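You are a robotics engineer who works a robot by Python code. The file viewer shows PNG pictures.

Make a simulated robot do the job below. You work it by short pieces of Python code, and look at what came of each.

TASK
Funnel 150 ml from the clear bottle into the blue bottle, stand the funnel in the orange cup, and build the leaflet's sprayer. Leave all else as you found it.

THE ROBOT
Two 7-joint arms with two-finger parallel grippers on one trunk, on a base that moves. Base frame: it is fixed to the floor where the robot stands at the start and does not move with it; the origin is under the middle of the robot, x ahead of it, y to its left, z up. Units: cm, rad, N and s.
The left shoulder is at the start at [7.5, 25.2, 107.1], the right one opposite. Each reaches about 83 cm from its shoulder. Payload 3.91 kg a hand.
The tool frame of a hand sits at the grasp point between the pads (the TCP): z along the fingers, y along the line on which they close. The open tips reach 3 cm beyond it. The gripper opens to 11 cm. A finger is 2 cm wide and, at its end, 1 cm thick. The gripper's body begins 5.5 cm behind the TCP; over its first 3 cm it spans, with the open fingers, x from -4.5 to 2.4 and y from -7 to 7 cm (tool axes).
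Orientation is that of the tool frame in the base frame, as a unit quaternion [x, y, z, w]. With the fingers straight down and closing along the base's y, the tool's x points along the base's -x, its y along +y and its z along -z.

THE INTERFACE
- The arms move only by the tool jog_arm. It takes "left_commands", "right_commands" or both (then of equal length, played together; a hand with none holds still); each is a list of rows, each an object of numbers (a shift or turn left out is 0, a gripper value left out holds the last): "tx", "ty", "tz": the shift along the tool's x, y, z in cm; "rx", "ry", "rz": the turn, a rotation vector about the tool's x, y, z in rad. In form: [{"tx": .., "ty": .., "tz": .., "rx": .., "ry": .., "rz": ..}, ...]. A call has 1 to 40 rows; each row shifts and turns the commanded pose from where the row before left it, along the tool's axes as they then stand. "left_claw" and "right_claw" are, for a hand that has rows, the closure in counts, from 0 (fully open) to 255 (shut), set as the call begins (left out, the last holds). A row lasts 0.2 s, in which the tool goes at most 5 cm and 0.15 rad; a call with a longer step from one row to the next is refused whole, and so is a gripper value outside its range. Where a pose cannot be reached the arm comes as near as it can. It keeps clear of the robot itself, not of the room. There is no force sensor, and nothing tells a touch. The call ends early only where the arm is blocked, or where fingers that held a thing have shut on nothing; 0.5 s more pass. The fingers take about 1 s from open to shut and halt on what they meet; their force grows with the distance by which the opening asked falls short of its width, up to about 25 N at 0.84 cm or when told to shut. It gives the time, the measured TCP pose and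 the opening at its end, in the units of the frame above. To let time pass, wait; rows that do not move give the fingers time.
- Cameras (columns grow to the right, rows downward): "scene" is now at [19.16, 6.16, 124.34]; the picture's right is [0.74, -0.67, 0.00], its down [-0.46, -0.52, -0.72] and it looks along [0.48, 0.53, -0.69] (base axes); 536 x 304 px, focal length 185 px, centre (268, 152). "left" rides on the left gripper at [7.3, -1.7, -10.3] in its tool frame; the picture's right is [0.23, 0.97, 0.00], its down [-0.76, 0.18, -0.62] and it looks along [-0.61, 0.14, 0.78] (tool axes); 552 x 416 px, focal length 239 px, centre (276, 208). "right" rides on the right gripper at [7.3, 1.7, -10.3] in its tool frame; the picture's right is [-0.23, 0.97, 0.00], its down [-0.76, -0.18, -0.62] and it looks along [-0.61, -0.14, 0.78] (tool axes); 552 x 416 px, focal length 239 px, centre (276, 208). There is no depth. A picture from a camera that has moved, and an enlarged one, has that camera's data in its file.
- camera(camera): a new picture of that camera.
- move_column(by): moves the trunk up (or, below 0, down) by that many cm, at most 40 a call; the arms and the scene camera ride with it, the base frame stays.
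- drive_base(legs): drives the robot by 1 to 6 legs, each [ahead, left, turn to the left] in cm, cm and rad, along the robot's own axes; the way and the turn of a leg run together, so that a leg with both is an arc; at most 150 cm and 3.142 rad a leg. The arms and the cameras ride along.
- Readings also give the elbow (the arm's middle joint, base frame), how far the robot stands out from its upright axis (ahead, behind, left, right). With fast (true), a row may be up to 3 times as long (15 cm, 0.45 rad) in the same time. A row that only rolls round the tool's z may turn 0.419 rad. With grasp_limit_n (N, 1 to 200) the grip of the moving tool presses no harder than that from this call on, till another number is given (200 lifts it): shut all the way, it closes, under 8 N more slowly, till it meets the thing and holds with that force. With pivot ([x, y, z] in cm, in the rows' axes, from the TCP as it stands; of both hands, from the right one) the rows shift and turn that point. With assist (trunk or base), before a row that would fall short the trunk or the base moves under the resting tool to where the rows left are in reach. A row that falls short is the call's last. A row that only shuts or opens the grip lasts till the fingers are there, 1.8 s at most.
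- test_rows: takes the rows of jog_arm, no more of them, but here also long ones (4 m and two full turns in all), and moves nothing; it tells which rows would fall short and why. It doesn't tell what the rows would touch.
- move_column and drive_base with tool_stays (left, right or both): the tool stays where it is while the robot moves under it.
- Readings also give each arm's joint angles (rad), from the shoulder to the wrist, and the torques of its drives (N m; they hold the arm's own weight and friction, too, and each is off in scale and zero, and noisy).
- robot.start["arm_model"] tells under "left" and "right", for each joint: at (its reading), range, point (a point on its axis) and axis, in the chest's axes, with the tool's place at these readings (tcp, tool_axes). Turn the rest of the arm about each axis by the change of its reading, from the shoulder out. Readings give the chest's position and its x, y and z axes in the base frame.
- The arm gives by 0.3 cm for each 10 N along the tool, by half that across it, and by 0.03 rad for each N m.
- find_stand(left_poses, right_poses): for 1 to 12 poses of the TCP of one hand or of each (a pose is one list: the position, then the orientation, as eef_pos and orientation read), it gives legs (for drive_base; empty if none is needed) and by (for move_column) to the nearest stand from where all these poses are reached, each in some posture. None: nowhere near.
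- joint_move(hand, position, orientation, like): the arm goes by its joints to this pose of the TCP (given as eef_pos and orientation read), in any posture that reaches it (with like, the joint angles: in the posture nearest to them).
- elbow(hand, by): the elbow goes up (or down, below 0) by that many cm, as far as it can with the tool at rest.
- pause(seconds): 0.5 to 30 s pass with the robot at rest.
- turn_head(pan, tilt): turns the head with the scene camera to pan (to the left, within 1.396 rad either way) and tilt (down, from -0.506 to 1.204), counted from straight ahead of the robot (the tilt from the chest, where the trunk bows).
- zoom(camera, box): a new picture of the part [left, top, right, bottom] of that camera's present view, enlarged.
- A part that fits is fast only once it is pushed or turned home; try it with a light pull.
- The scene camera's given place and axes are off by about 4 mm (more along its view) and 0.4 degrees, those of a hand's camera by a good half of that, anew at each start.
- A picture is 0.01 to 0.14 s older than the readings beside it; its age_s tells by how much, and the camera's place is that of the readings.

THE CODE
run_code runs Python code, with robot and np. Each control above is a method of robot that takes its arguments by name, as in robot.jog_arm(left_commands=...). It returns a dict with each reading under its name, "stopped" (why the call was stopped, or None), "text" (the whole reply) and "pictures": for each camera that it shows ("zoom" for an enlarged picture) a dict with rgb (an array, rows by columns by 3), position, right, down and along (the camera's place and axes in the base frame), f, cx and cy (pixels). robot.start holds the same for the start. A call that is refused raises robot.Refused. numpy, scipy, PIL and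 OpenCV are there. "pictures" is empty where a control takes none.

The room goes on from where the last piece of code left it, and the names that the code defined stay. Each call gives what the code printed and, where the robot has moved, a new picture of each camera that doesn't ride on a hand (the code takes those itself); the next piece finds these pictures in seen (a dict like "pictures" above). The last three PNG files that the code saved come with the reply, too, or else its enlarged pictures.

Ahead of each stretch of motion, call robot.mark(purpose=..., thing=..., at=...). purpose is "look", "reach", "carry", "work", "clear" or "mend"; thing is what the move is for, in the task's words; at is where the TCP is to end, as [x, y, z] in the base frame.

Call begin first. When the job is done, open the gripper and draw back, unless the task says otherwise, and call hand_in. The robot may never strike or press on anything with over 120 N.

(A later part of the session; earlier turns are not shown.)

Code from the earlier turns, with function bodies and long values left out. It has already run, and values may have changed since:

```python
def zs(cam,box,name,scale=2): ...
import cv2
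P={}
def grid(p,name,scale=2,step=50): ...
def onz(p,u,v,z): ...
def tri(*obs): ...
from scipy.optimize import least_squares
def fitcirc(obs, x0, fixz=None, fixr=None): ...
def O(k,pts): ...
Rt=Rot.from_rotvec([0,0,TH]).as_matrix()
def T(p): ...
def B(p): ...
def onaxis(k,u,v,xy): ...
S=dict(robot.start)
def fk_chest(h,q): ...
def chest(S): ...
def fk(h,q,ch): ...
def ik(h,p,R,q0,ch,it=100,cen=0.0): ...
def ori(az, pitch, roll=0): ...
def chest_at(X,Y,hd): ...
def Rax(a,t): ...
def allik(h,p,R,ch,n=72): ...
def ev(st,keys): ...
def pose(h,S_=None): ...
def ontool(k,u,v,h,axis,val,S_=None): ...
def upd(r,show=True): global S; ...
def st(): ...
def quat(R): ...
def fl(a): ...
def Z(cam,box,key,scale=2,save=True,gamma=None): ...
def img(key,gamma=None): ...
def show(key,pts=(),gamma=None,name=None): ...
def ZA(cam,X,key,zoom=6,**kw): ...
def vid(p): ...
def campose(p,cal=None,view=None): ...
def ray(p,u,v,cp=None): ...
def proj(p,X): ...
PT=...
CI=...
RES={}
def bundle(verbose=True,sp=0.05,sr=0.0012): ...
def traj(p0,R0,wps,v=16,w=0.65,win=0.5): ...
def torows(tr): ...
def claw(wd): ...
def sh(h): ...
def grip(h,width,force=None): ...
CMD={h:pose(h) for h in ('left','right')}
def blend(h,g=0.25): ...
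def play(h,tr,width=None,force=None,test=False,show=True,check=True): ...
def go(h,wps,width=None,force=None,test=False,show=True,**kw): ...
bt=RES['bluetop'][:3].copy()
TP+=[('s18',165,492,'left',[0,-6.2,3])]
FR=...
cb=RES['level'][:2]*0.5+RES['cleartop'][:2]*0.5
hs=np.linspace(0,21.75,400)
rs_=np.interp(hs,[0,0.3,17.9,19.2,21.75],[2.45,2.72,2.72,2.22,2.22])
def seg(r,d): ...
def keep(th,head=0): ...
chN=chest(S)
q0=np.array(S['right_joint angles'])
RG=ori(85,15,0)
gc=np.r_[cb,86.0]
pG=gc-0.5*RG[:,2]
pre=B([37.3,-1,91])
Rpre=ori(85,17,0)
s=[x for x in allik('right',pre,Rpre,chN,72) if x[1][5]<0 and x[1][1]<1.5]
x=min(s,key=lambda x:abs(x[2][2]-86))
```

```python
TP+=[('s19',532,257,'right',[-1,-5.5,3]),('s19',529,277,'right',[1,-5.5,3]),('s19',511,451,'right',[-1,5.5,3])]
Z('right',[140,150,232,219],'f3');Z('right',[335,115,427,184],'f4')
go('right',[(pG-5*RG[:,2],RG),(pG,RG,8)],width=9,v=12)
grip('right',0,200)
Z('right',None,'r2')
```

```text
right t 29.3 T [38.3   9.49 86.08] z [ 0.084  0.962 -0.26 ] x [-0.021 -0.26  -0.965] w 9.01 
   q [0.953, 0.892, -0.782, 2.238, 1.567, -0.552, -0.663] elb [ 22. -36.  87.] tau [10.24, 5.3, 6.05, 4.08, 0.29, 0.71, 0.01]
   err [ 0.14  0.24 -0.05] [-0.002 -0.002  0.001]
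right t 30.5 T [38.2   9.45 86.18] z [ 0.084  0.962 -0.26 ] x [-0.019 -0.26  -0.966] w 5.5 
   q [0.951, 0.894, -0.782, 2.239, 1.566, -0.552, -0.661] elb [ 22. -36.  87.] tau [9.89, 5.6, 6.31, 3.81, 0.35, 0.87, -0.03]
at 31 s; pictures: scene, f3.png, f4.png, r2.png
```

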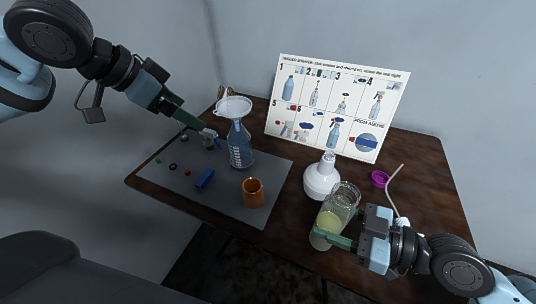

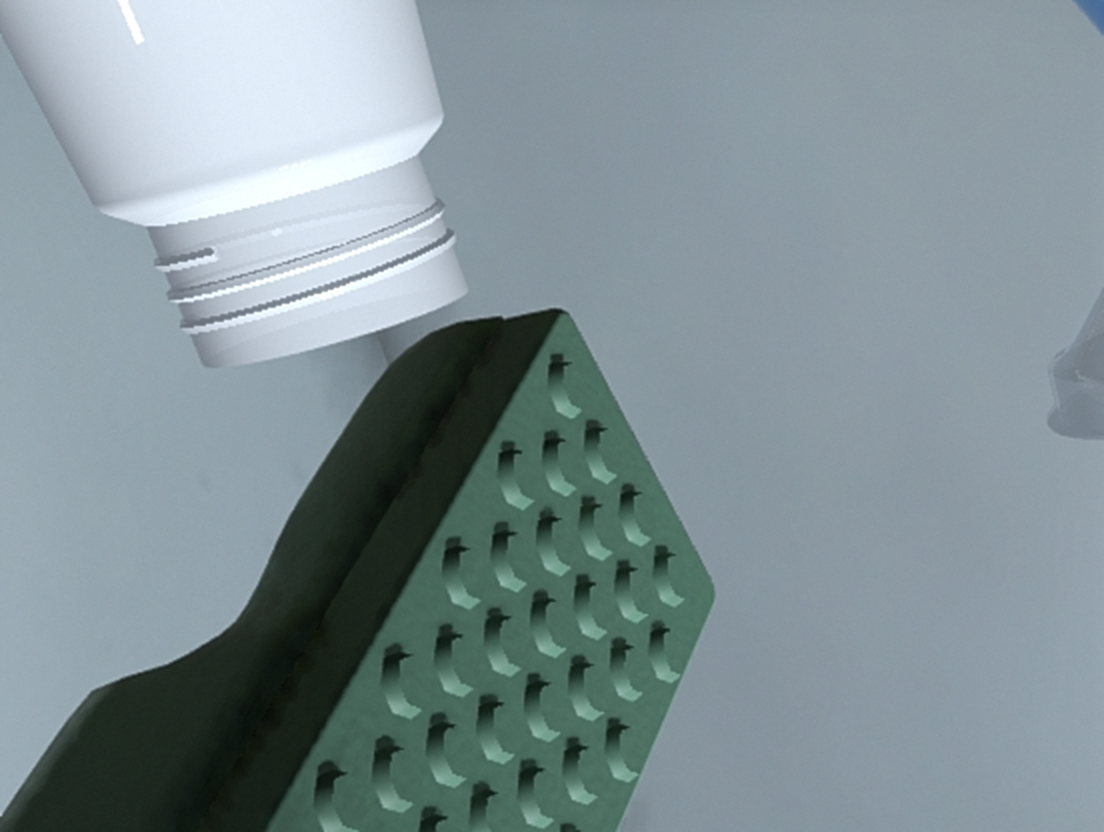

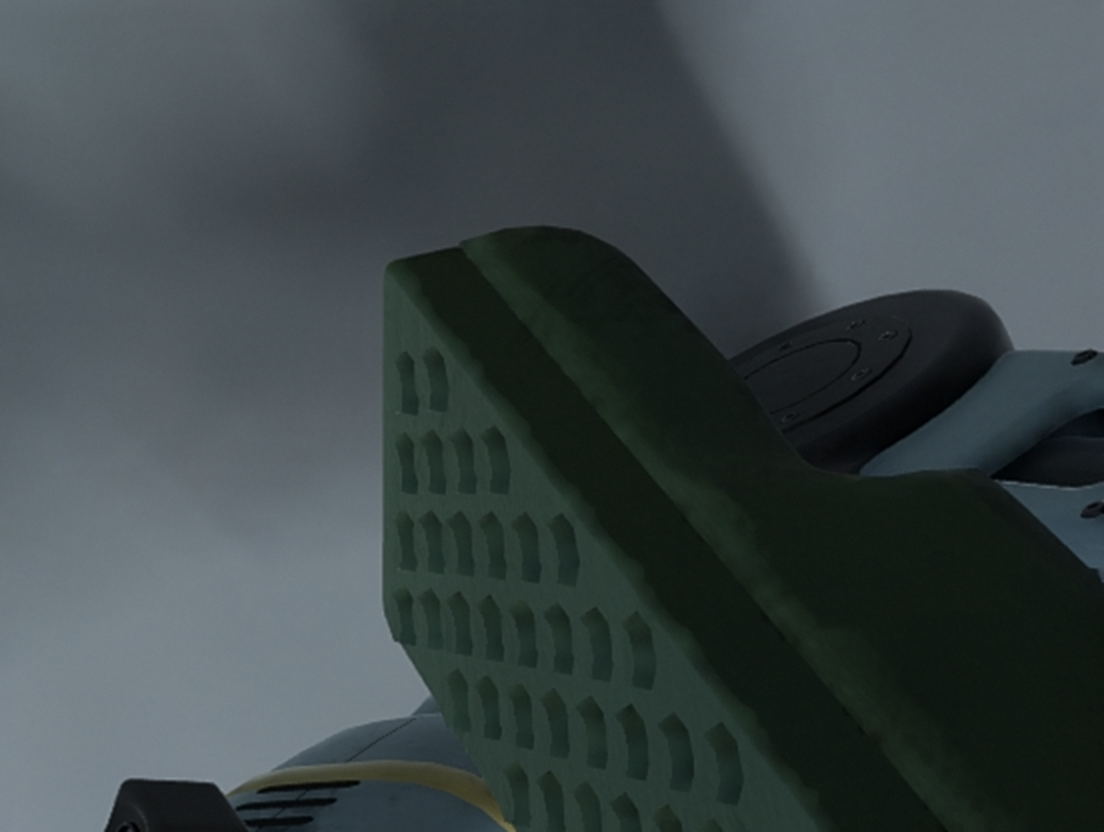

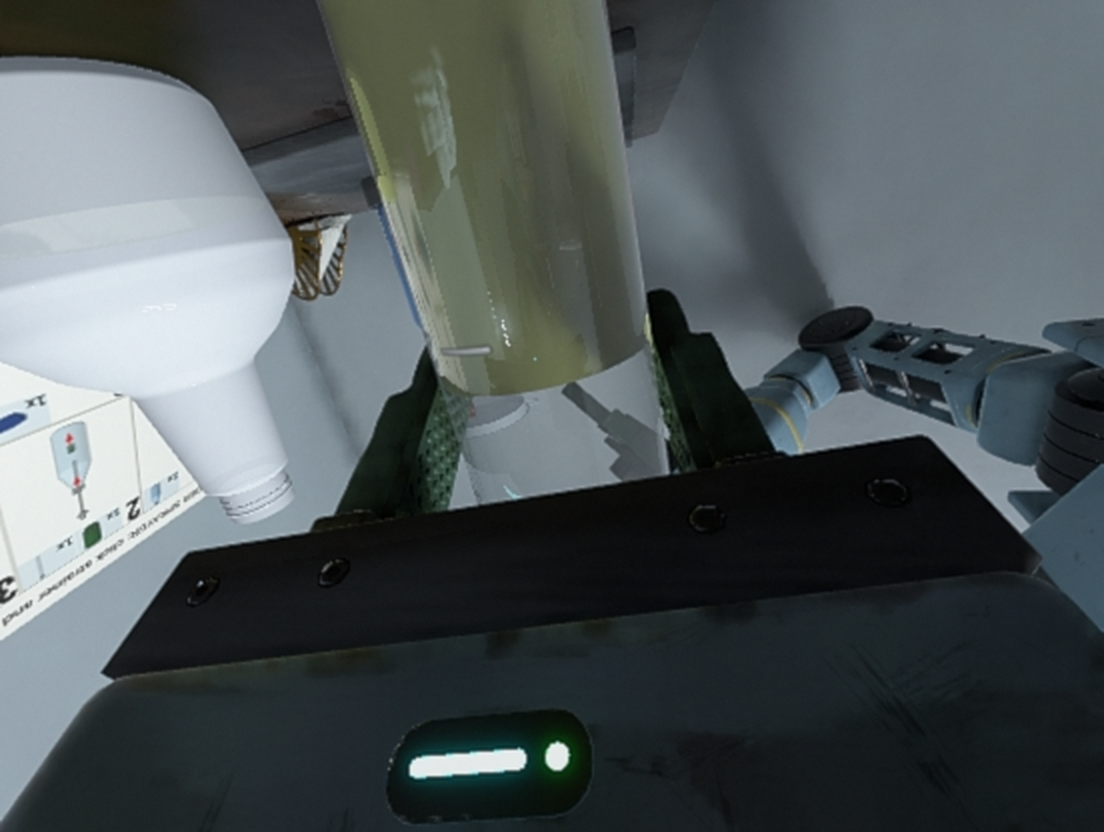

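```python
TP+=[('f3',565,305,'right',[1,-5.5,3]),('f3',718,595,'right',[-1,-5.5,3]),('f4',385,262,'right',[1,5.5,3]),('f4',383,620,'right',[-1,5.5,3])]
pGm,RGm=pose('right'); pGm=(pGm+B([38.3,9.49,86.08]))/2
offR=pGm-pG; print(T(offR))
CMD['right']=(pG+offR*0.8,RG); pG0=CMD['right'][0].copy()
mT=RG.T@(RES['cleartop'][:3]-pGm); lipT=mT+[0,2.3,0]; aT=RG.T@[0,0,1.]
def Rp(az,th):
    h=B([np.cos(np.radians(az)),np.sin(np.radians(az)),0]); return Rax(h,-np.radians(th))@ori(az,15,0)
AZ=45
bt=RES['bluetop'][:3].copy()
pd_=B([np.cos(np.radians(AZ+90)),np.sin(np.radians(AZ+90)),0])
LIP=np.r_[bt[:2],100.5]-1.8*pd_
def pourpose(th,d=[0,0,0]):
    R=Rp(AZ,th); return (LIP+B(d)-R@lipT,R)
def box(x,y,z,n=4): return np.array([[a,b,c] for a in np.linspace(*x,n) for b in np.linspace(*y,n+2) for c in np.linspace(*z,n)])
def handpts(h,w):
    sg=-1 if h=='left' else 1
    ring=lambda r,z:np.array([[r*np.cos(t),r*np.sin(t),z] for t in np.linspace(0,6.28,16)])
    return np.vstack([box((-1,1),(w/2,w/2+1),(1,3)),box((-1,1),(-w/2,-w/2-1),(1,3)),box((-1.3,1.3),(w/2,w/2+1.7),(-5.5,1)),box((-1.3,1.3),(-w/2,-w/2-1.7),(-5.5,1)),box((-2.4,2.4),(-7,7),(-10.5,-5.5)),box((-4.5,-2.4),(-2,2),(-9.7,-5.8)),box((5.5,9.4),(sg*1.7-2.2,sg*1.7+2.2),(-13.5,-9.4)),ring(4,-12),ring(4.5,-15),ring(5,-19),ring(4,-22)])
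botpts=np.array([mT-aT*s+ (2.45 if s<3 else 2.83)*(np.cos(t)*np.array([0,1,0])+np.sin(t)*np.cross(aT,[0,1,0])) for s in np.linspace(0,22,12) for t in np.linspace(0,6.28,17)])
OBS={'white':[(53.4,13.6,5.7,84),(53.4,13.6,2.2,90.7)],'blue':[(52.77,40.15,3.85,88.5),(52.77,40.15,2.8,91),(52.77,40.15,1.5,94.4)],'funnel':[(52.77,40.15,4.7,99)],'cup':[(41.3,30.1,3,83.4)],'head':[(54.2,53.5,3.6,84.7)],'tube':[(54.1,66.7,0.4,94)]}
def clear(tr,pts,skip=()):
    out={}
    for i,(p,R) in enumerate(tr):
        X=(pts@R.T+p)@Rt
        d={'table':np.where(X[:,0]>30,X[:,2]-75.8,np.hypot(30-X[:,0],np.maximum(X[:,2]-75.3,0))).min(),'wall':(78-X[:,1]).min(),'leaf':np.where(X[:,1]<42,(70.5+(X[:,2]-75.5)*0.53-X[:,0])*0.88,99).min()}
        for n,cs in OBS.items():
            if n in skip: continue
            v=[]
            for x,y,r,z in cs:
                a=np.hypot(X[:,0]-x,X[:,1]-y)-r;b=X[:,2]-z
                v.append(np.where((a>0)&(b>0),np.hypot(a,b),np.maximum(a,b)).min())
            d[n]=min(v)
        for n in d:
            if n not in out or d[n]<out[n][0]: out[n]=(round(float(d[n]),1),i)
    print(len(tr),{n:v for n,v in out.items() if v[0]<12})
wps=[(pG0+[0,0,5],RG,10),(B([42,17,101]),Rp(70,8)),pourpose(50,[-1.5,-2,7]),pourpose(73,[0,0,1.0])+(8,0.35)]
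tr=traj(*CMD['right'],wps,v=16,w=0.55,win=0.8)
clear(tr,botpts);clear(tr,handpts('right',5.5))
play('right',tr,test=True)
```

```text
[0.086 0.22  0.001]
26 {'table': (-0.6, 0), 'leaf': (9.2, 25), 'white': (1.9, 12), 'blue': (6.7, 25), 'funnel': (1.1, 25), 'cup': (9.8, 9)}
26 {'table': (3.7, 0), 'white': (4.6, 25), 'blue': (7.3, 25), 'funnel': (3.9, 20)}
25 rows: every row is in reach
at 31 s; pictures: scene
```

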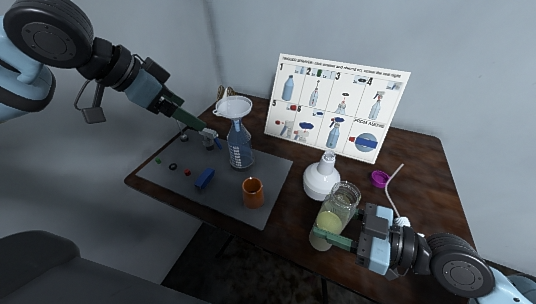

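```python
wps=[(pG0+[0,0,5],RG,10),(B([42,19,104]),Rp(70,8)),pourpose(50,[-1.5,-2,8]),pourpose(74,[0,0,1.2])+(8,0.3)]
tr=traj(*CMD['right'],wps,v=16,w=0.55,win=0.8)
clear(tr,botpts);clear(tr,handpts('right',5.5))
robot.mark(purpose='carry',thing='clear bottle',at=fl(tr[-1][0]))
play('right',tr)
ZA('scene',B([55,37,99]),'s20',3)
ZA('left',B([53.5,39,100]),'l18',3.5)
Z('right',None,'r3')
```

```text
28 {'table': (-0.6, 0), 'leaf': (9.4, 27), 'white': (4.4, 13), 'blue': (6.9, 27), 'funnel': (1.3, 27), 'cup': (10.1, 8)}
28 {'table': (3.7, 0), 'white': (5.0, 26), 'blue': (7.6, 27), 'funnel': (4.0, 21)}
right t 36.1 T [ 61.79  30.64 100.83] z [ 0.858  0.508 -0.072] x [ 0.474 -0.838 -0.269] w 5.5 
   q [1.745, 0.084, -1.234, 1.489, -0.138, -0.951, -0.093] elb [39. -8. 96.] tau [19.9, -2.21, 8.7, 3.32, -1.23, 0.55, -0.15]
   err [-0.07 -0.03 -0.11] [0.002 0.002 0.001]
at 36 s; pictures: scene, s20.png, l18.png, r3.png
```

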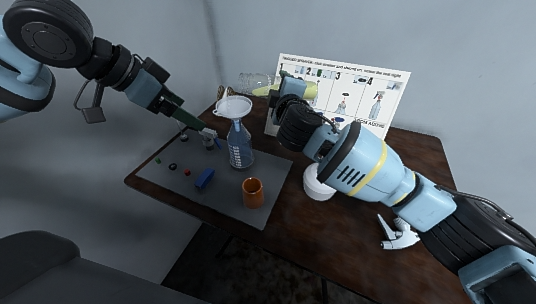

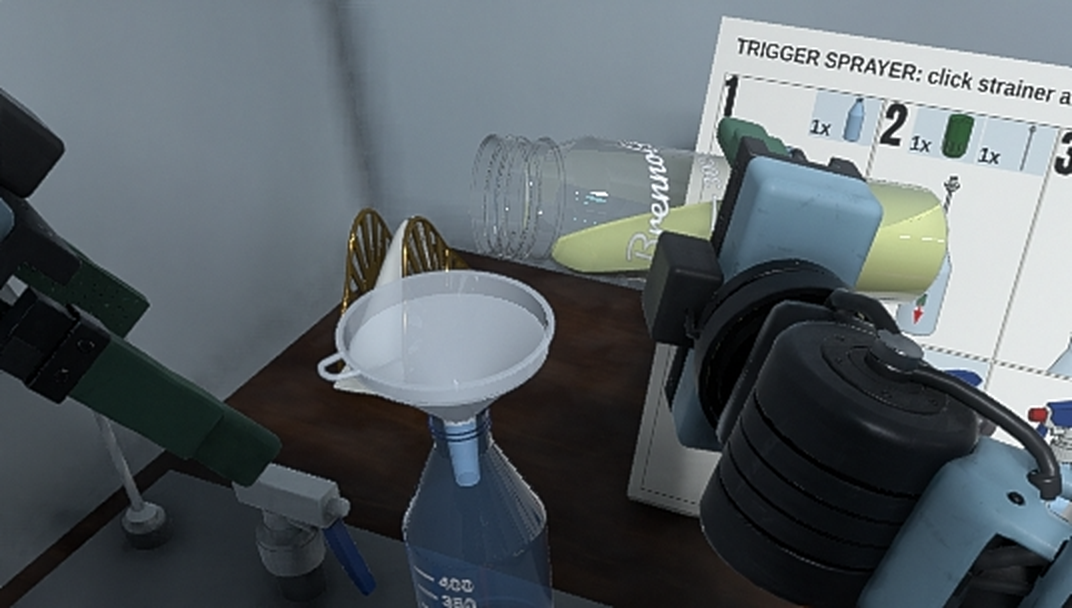

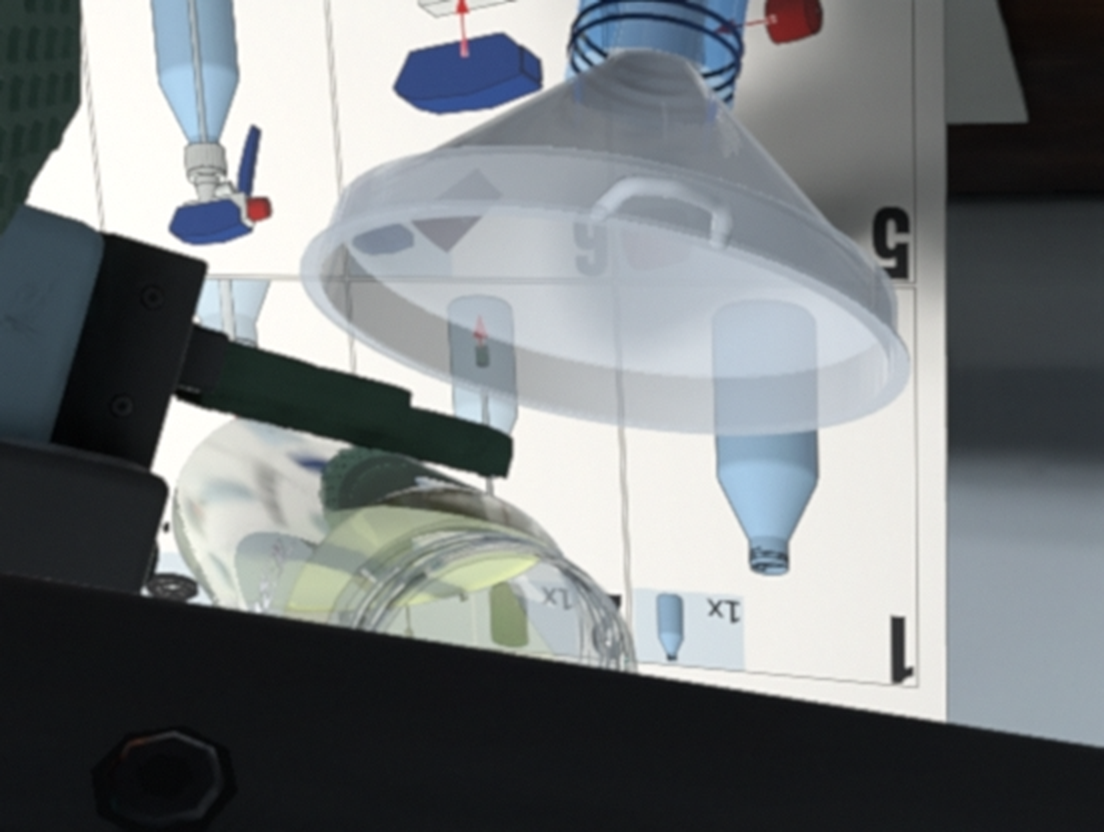

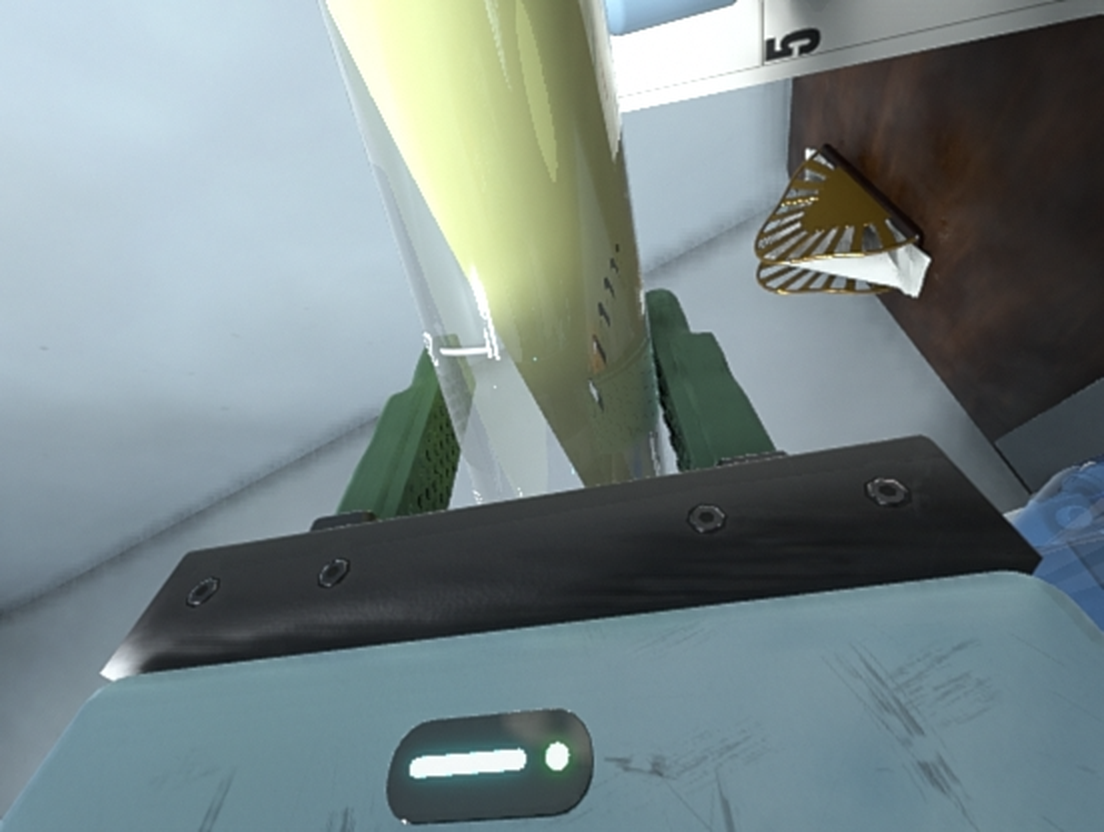

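```python
def circ(c,r,n=(0,0,1),N=48):
    n=np.array(n,float);n/=np.linalg.norm(n);a=np.cross(n,[1,0,0.01]);a/=np.linalg.norm(a);b=np.cross(n,a)
    t=np.linspace(0,2*np.pi,N,endpoint=False)
    return np.array(c)[:3]+r*(np.outer(np.cos(t),a)+np.outer(np.sin(t),b))
def fitcirc3(obs,c0,n0,r0,fixr=False):
    n0=np.array(n0,float);a=np.cross(n0,[1,0,0.01]);a/=np.linalg.norm(a);b=np.cross(n0,a)
    def res(x):
        C=circ(x[:3],r0 if fixr else x[5],n0+a*x[3]+b*x[4],360);out=[]
        for k,u,v in obs:
            q=proj(k,C);d=np.linalg.norm(q-[u,v],axis=1);i=d.argmin();t=q[(i+1)%360]-q[i-1];t/=np.linalg.norm(t)
            e=q[i]-[u,v];out.append(e[0]*t[1]-e[1]*t[0])
        return out+[x[3],x[4],x[5]-r0]
    s=least_squares(res,np.r_[c0[:3],0,0,r0],diff_step=1e-5,x_scale=[1,1,1,.1,.1,1]);x=s.x;n=n0+a*x[3]+b*x[4]
    return x[:3],n/np.linalg.norm(n),x[5],s.fun[:-3].round(1)
c,n,r,e=fitcirc3(O('s18',[(298,230),(550,97),(738,195),(500,339),(360,145),(680,127),(660,294),(380,318)])+O('l18',[(301,265),(909,360),(750,433),(500,396),(360,334),(860,415),(420,200),(800,266)]),np.r_[bt[:2],98.7],[0,0,1],4.67)
print(T(c),T(n),r,e); FUN=(c,n)
p,R=pose('right')
for k in ('s20','l18'): show(k,[circ(p+R@mT,2.35,R@aT),p+R@lipT,circ(c,r,n),c])
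```

```text
[52.578 40.181 98.937] [-0.014 -0.018  1.   ] 4.642876612195755 [ 1.7 -2.5  3.   4.3 -3.  -1.5 -2.1  2.3 -1.4  0.3  2.2  1.  -0.9  1.
 -3.  -1.3]
at 36 s; pictures: s20.png, l18.png
```

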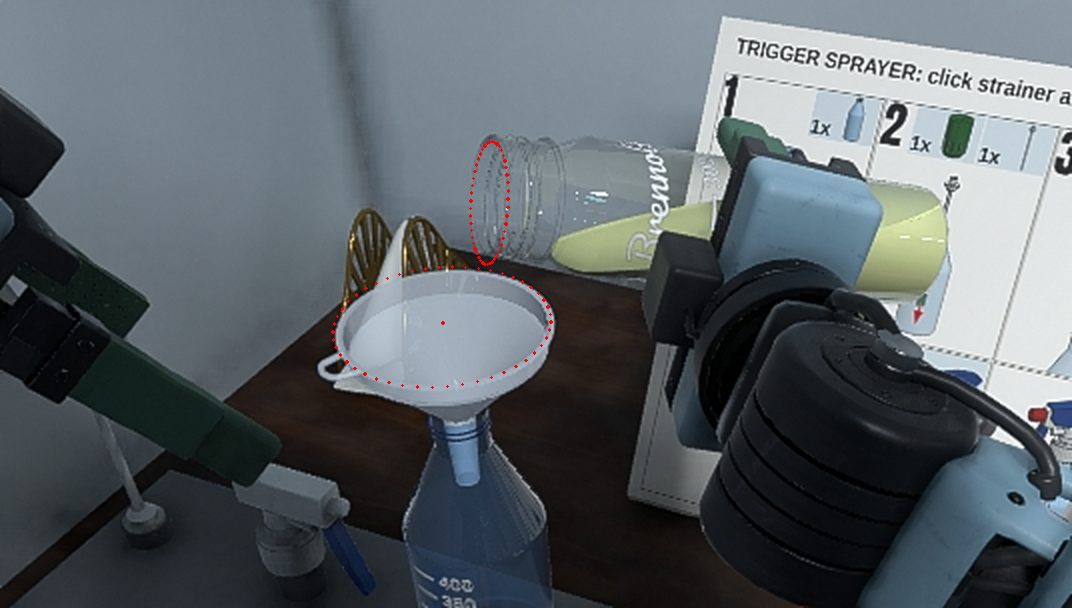

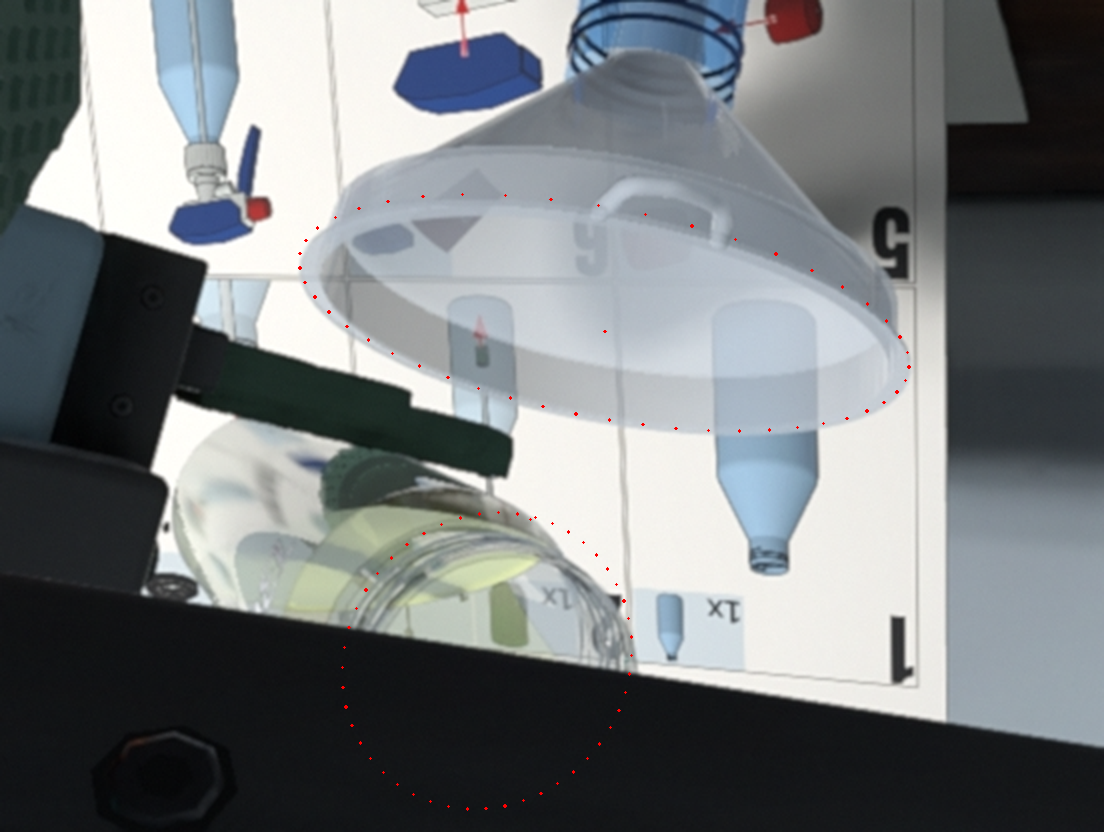

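```python
DL=[-0.5,0.1,0]
robot.mark(purpose='work',thing='clear bottle',at=fl(pourpose(87,DL)[0]))
go('right',[pourpose(79,DL)+(4,np.radians(5)),pourpose(82.5,DL)+(4,np.radians(1.5))])
def lookpour(i):
    ZA('scene',B([54,39,91]),f'p{i}a',2.6)
    ZA('left',B([52,40.5,81]),f'p{i}b',4.5)
lookpour(0)
```

```text
right t 40.3 T [ 61.33  30.61 101.39] z [ 0.865  0.501 -0.032] x [ 0.494 -0.861 -0.125] w 5.5 
   q [1.78, 0.096, -1.295, 1.504, -0.182, -0.97, -0.145] elb [39. -9. 97.] tau [20.41, -2.83, 9.33, 2.3, -1.13, 0.57, -0.19]
   err [-0.02 -0.17 -0.03] [-0.001 -0.002 -0.001]
at 41 s; pictures: scene, p0a.png, p0b.png
```

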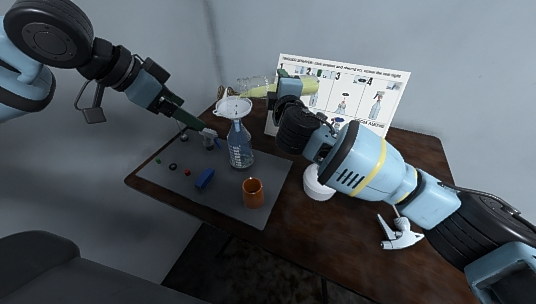

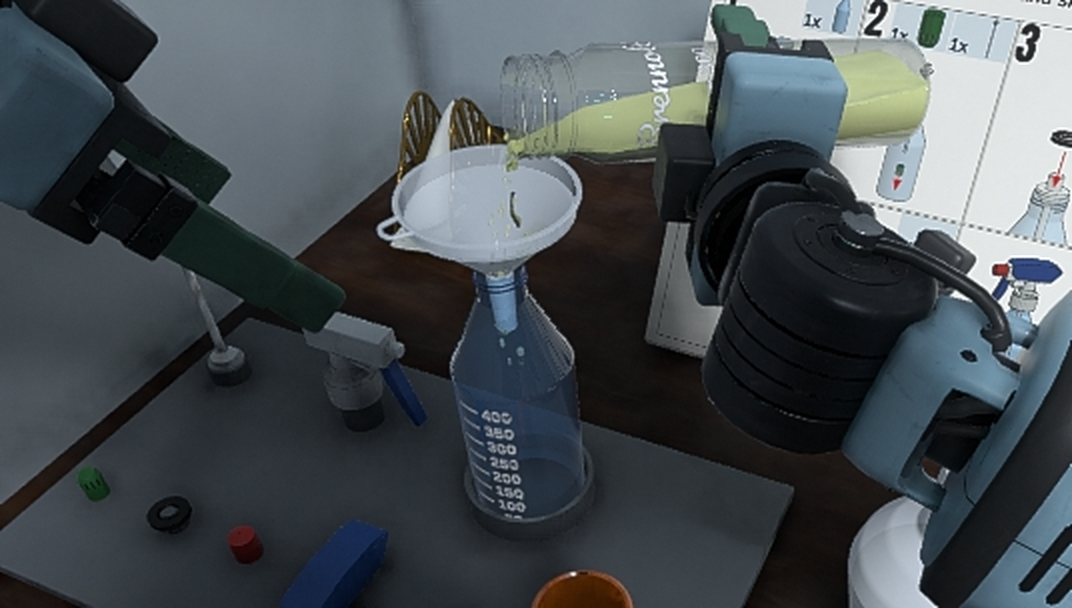

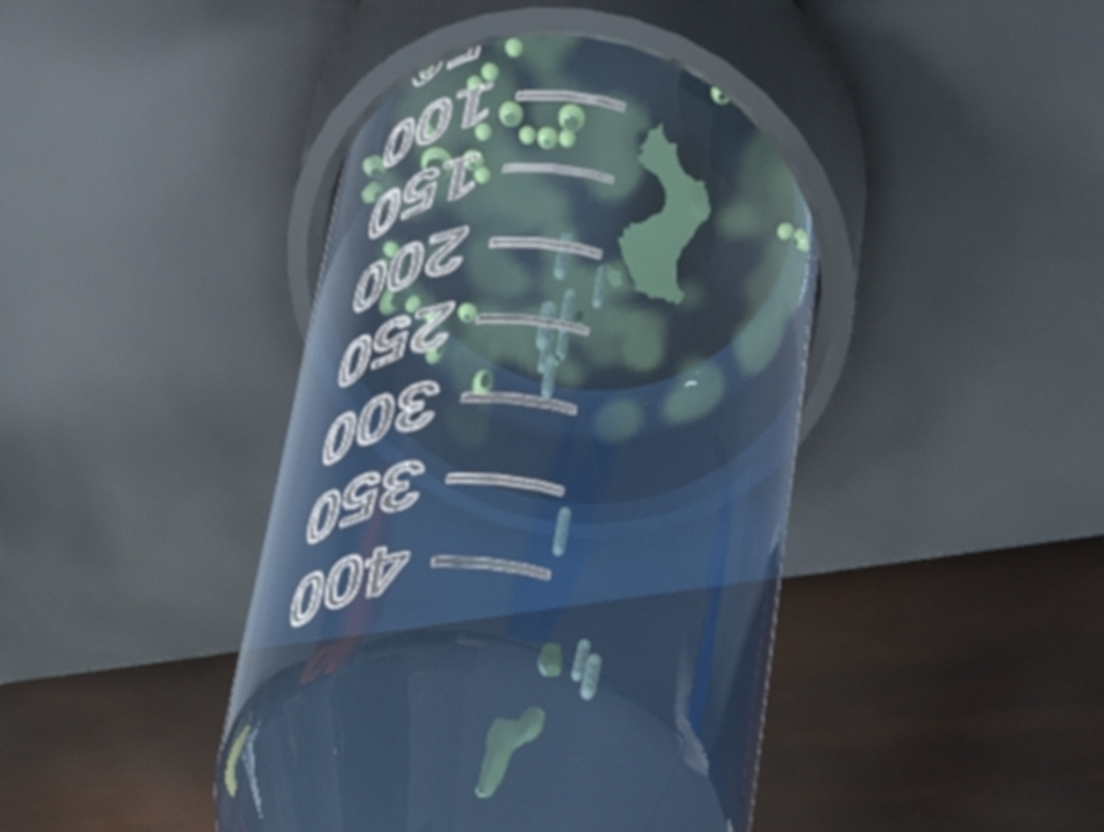

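```python
go('right',[pourpose(86,DL)+(4,np.radians(0.9))])
lookpour(1)
```

```text
right t 48.9 T [ 61.35  30.78 102.01] z [ 0.865  0.501 -0.021] x [ 0.498 -0.864 -0.071] w 5.49 
   q [1.799, 0.094, -1.309, 1.503, -0.183, -0.976, -0.182] elb [39. -9. 98.] tau [20.02, -2.39, 8.8, 2.5, -1.1, 0.38, -0.06]
   err [ 0.06 -0.06 -0.1 ] [0.002 0.004 0.001]
at 49 s; pictures: scene, p1a.png, p1b.png
```

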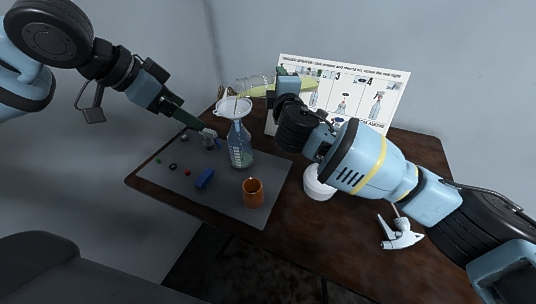

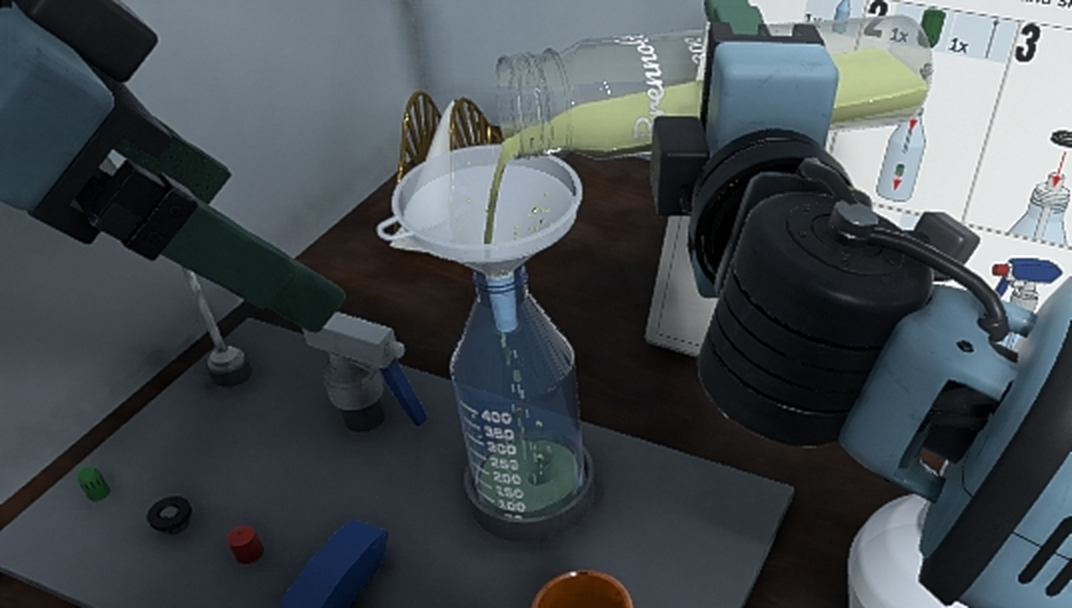

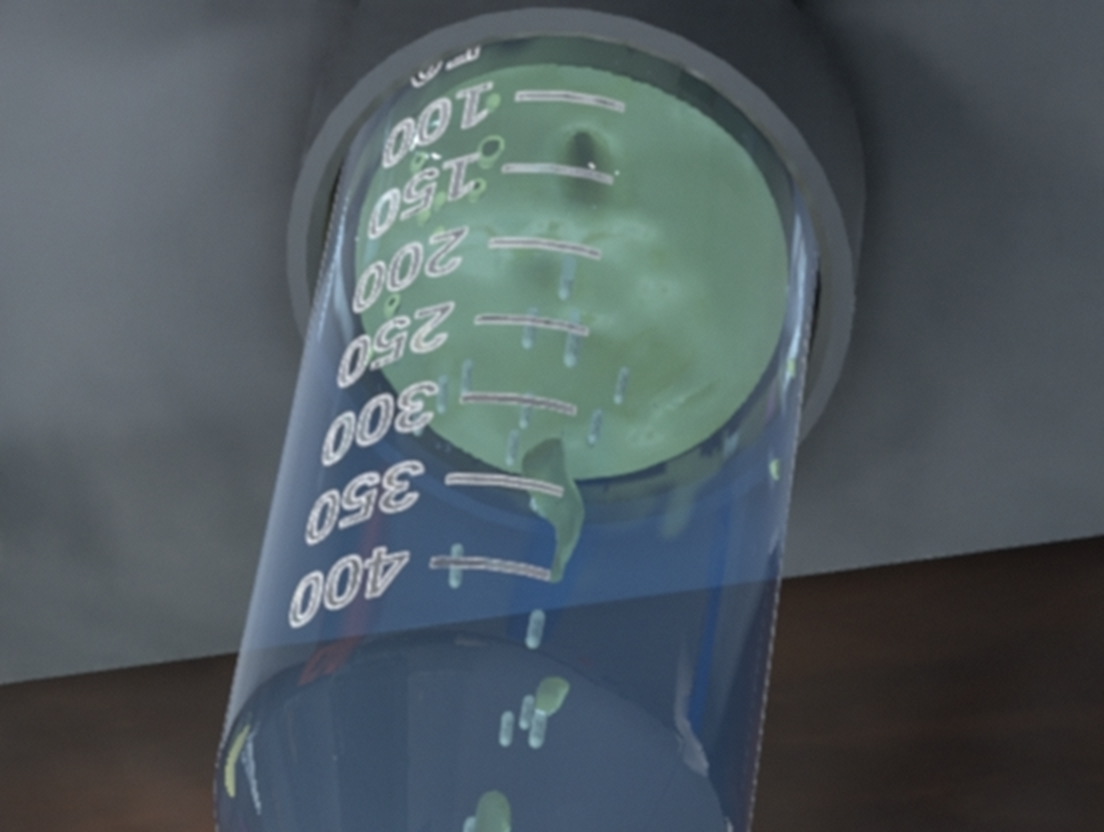

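```python
from scipy import ndimage as ndi
def level(k):
    p=P[k];a=p['rgb'].astype(float);a=ndi.gaussian_filter(a,(1,1,0))
    m=(a[...,1]-a[...,2]>3)&(a[...,1]-a[...,0]>15)&(a[...,1]>100)
    m=ndi.binary_fill_holes(ndi.binary_closing(m,iterations=4));m=ndi.binary_opening(m,iterations=10)
    l,n=ndi.label(m);m=l==(np.argmax(ndi.sum(m,l,range(1,n+1)))+1)
    cs=max(cv2.findContours(m.astype('uint8'),cv2.RETR_EXTERNAL,cv2.CHAIN_APPROX_NONE)[0],key=len)[::6,0]
    rs=[ray(k,(u+.5)*2,(v+.5)*2) for u,v in cs];o=rs[0][0];d=np.array([r[1] for r in rs])
    side=np.cross(d.mean(0),[0,0,1]);side/=np.linalg.norm(side)
    def res(x):
        q=o+d*((x[0]-o[2])/d[:,2])[:,None];return np.linalg.norm(q[:,:2]-bt[:2]-x[2]*side[:2],axis=1)-x[1]
    s=least_squares(res,[79,3.5,0],loss='cauchy',f_scale=0.03)
    ml=150+(s.x[0]-RES['m150'][2])/1.295*50
    print(k,'z,r,side',s.x,'ml',round(ml,1));return ml
level('p1b')
lookpour(2);level('p2b')
```

```text
p1b z,r,side [77.861  3.211 -0.089] ml 58.4
p2b z,r,side [78.58   3.194 -0.035] ml 86.2
at 53 s; pictures: p2a.png, p2b.png
```

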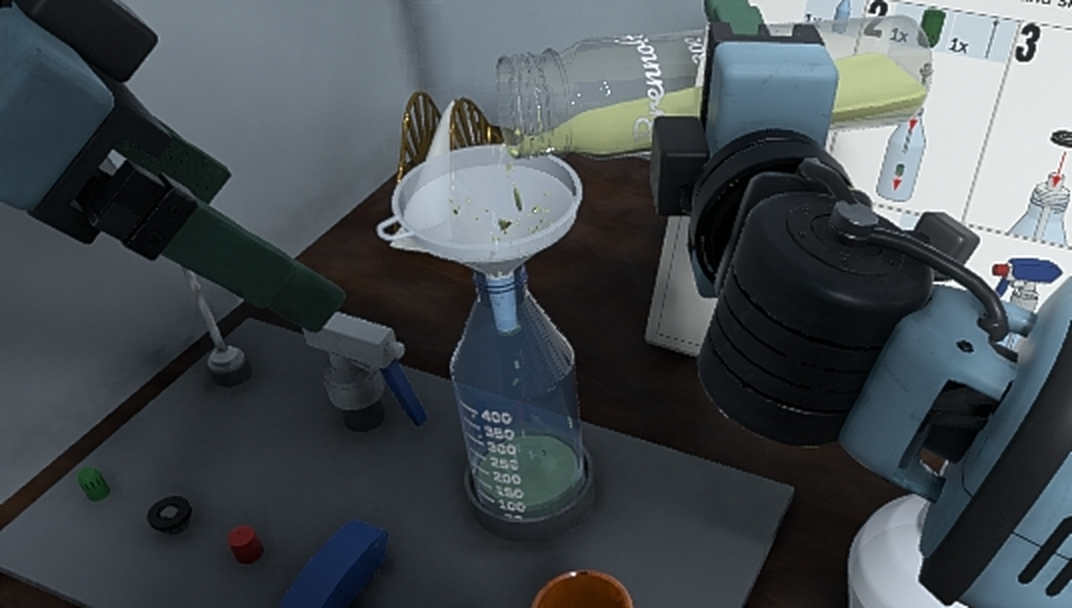

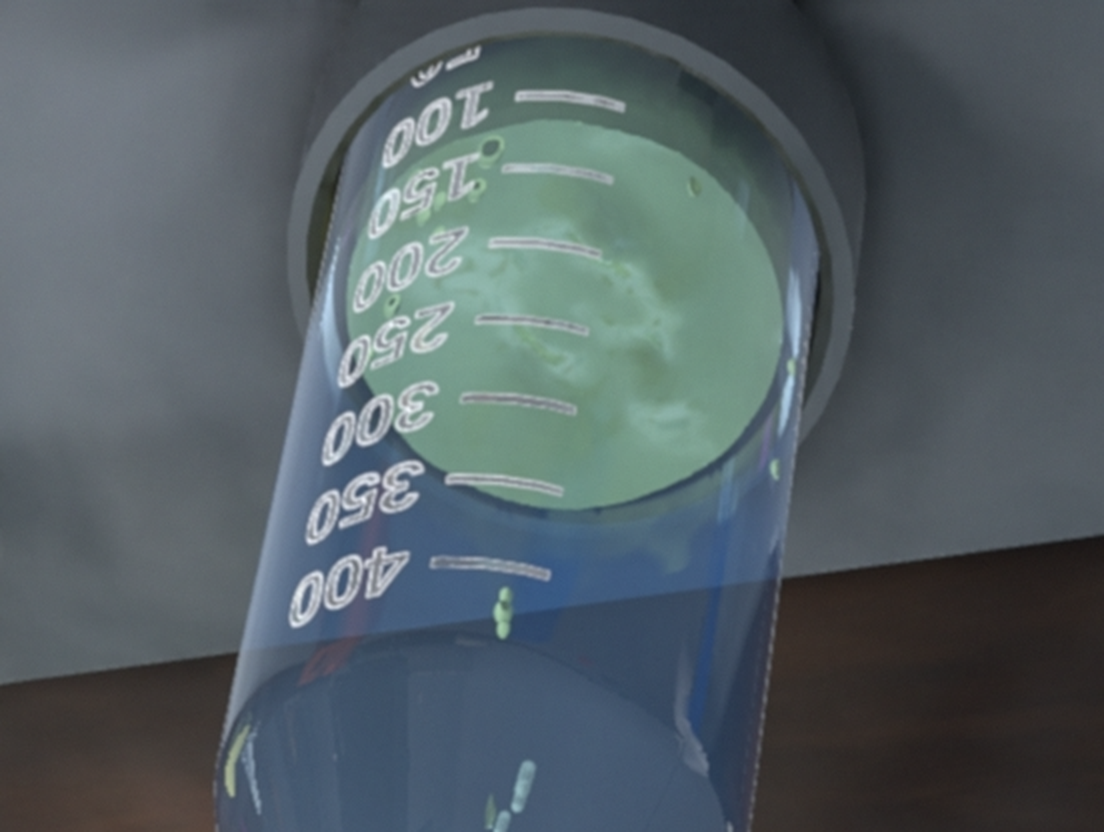

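```python
ZA('left',B([52,40.5,81]),'p3b',4.5,save=False);level('p3b')
go('right',[pourpose(88.1,DL)+(4,np.radians(1.0))])
upd(robot.pause(seconds=3),False)
lookpour(4);level('p4b')
ZA('scene',B([52,40.2,80]),'p4c',6)
```

```text
p3b z,r,side [78.818  3.524 -0.083] ml 95.4
right t 58.6 T [ 61.25  30.87 102.47] z [ 0.867  0.499 -0.01 ] x [ 0.498 -0.866 -0.036] w 5.49 
   q [1.81, 0.094, -1.316, 1.504, -0.187, -0.979, -0.202] elb [39. -9. 98.] tau [19.96, -1.36, 9.13, 2.32, -0.99, 0.35, -0.09]
   err [ 0.01 -0.01 -0.05] [ 0.003  0.003 -0.002]
p4b z,r,side [79.764  3.513 -0.097] ml 131.9
at 62 s; pictures: scene, p4a.png, p4b.png, p4c.png
```

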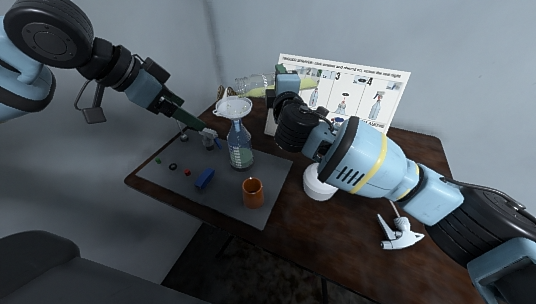

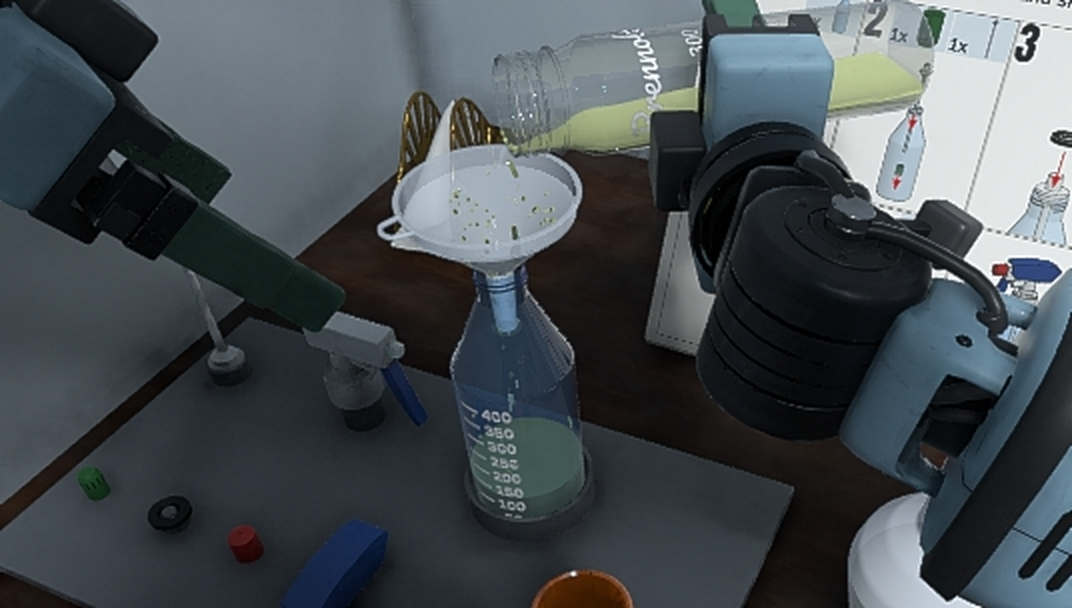

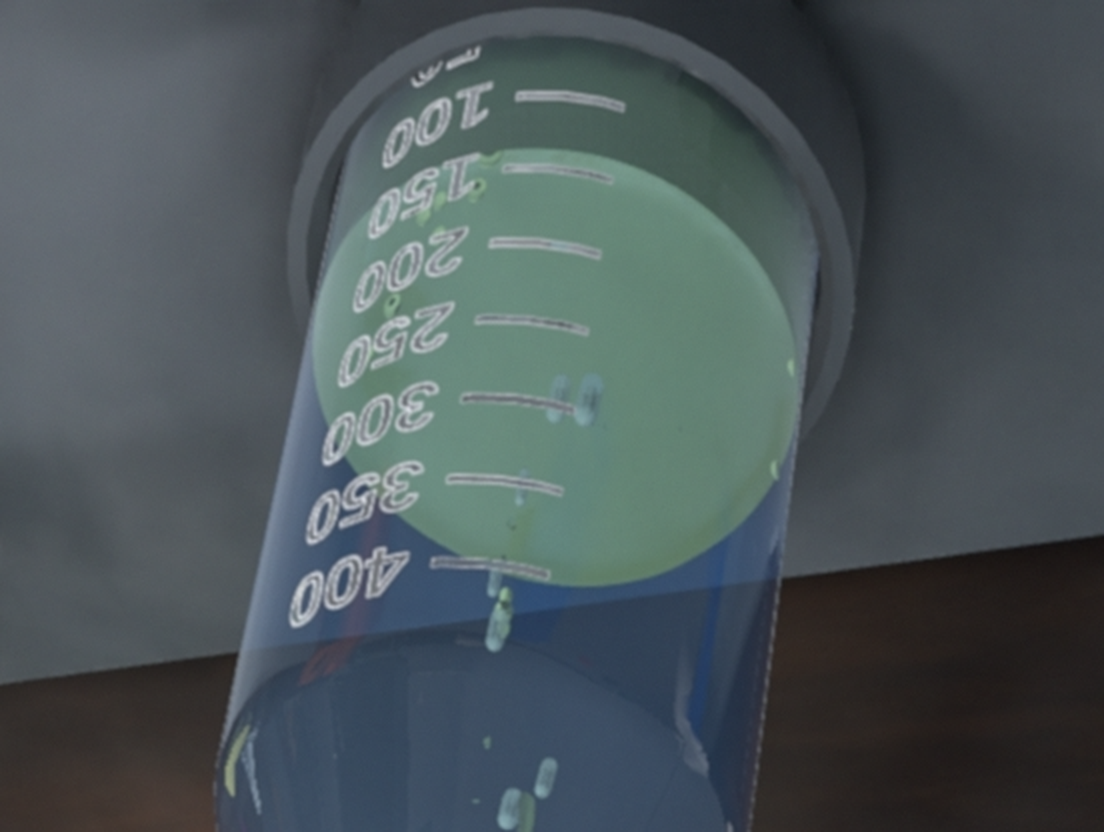

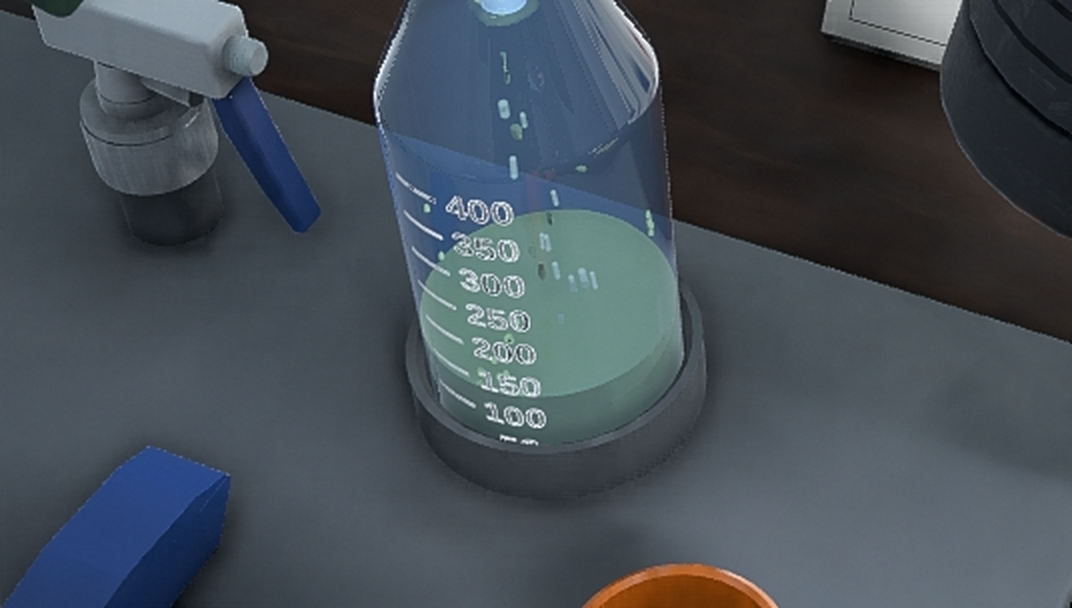

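```python
_u,_v=proj(robot.camera(camera='left')['pictures']['left'],B([52,40.5,81]))
LB=[_u-61,max(0,_v-46),_u+61,max(0,_v-46)+92]
def lv():
    Z('left',LB,'pl',save=False);return level('pl')
m=lv()
if m<147:
    go('right',[pourpose(88.1+min(0.8,(149-m)/19),DL)+(4,np.radians(1.0))],show=False)
    for i in range(10):
        m=lv()
        if m>147.5: break
        upd(robot.pause(seconds=0.6),False)
go('right',[pourpose(77,np.add(DL,[0,0,0.8]))+(4,np.radians(12))])
upd(robot.pause(seconds=1.5),False)
lookpour(5);level('p5b')
ZA('scene',B([52,40.2,80]),'p5c',6)
```

```text
pl z,r,side [79.958  3.525 -0.1  ] ml 139.4
pl z,r,side [79.976  3.524 -0.089] ml 140.1
pl z,r,side [80.083  3.508 -0.107] ml 144.2
pl z,r,side [80.158  3.517 -0.089] ml 147.1
pl z,r,side [80.278  3.514 -0.085] ml 151.8
right t 71.6 T [ 61.37  30.71 101.06] z [ 0.861  0.505 -0.061] x [ 0.482 -0.848 -0.22 ] w 5.45 
   q [1.752, 0.084, -1.248, 1.497, -0.152, -0.963, -0.119] elb [39. -8. 96.] tau [19.7, -2.55, 8.46, 2.81, -0.9, 0.33, -0.15]
   err [-0.   -0.04 -0.07] [0.001 0.004 0.001]
p5b z,r,side [80.318  3.52  -0.092] ml 153.3
at 73 s; pictures: scene, p5a.png, p5b.png, p5c.png
```

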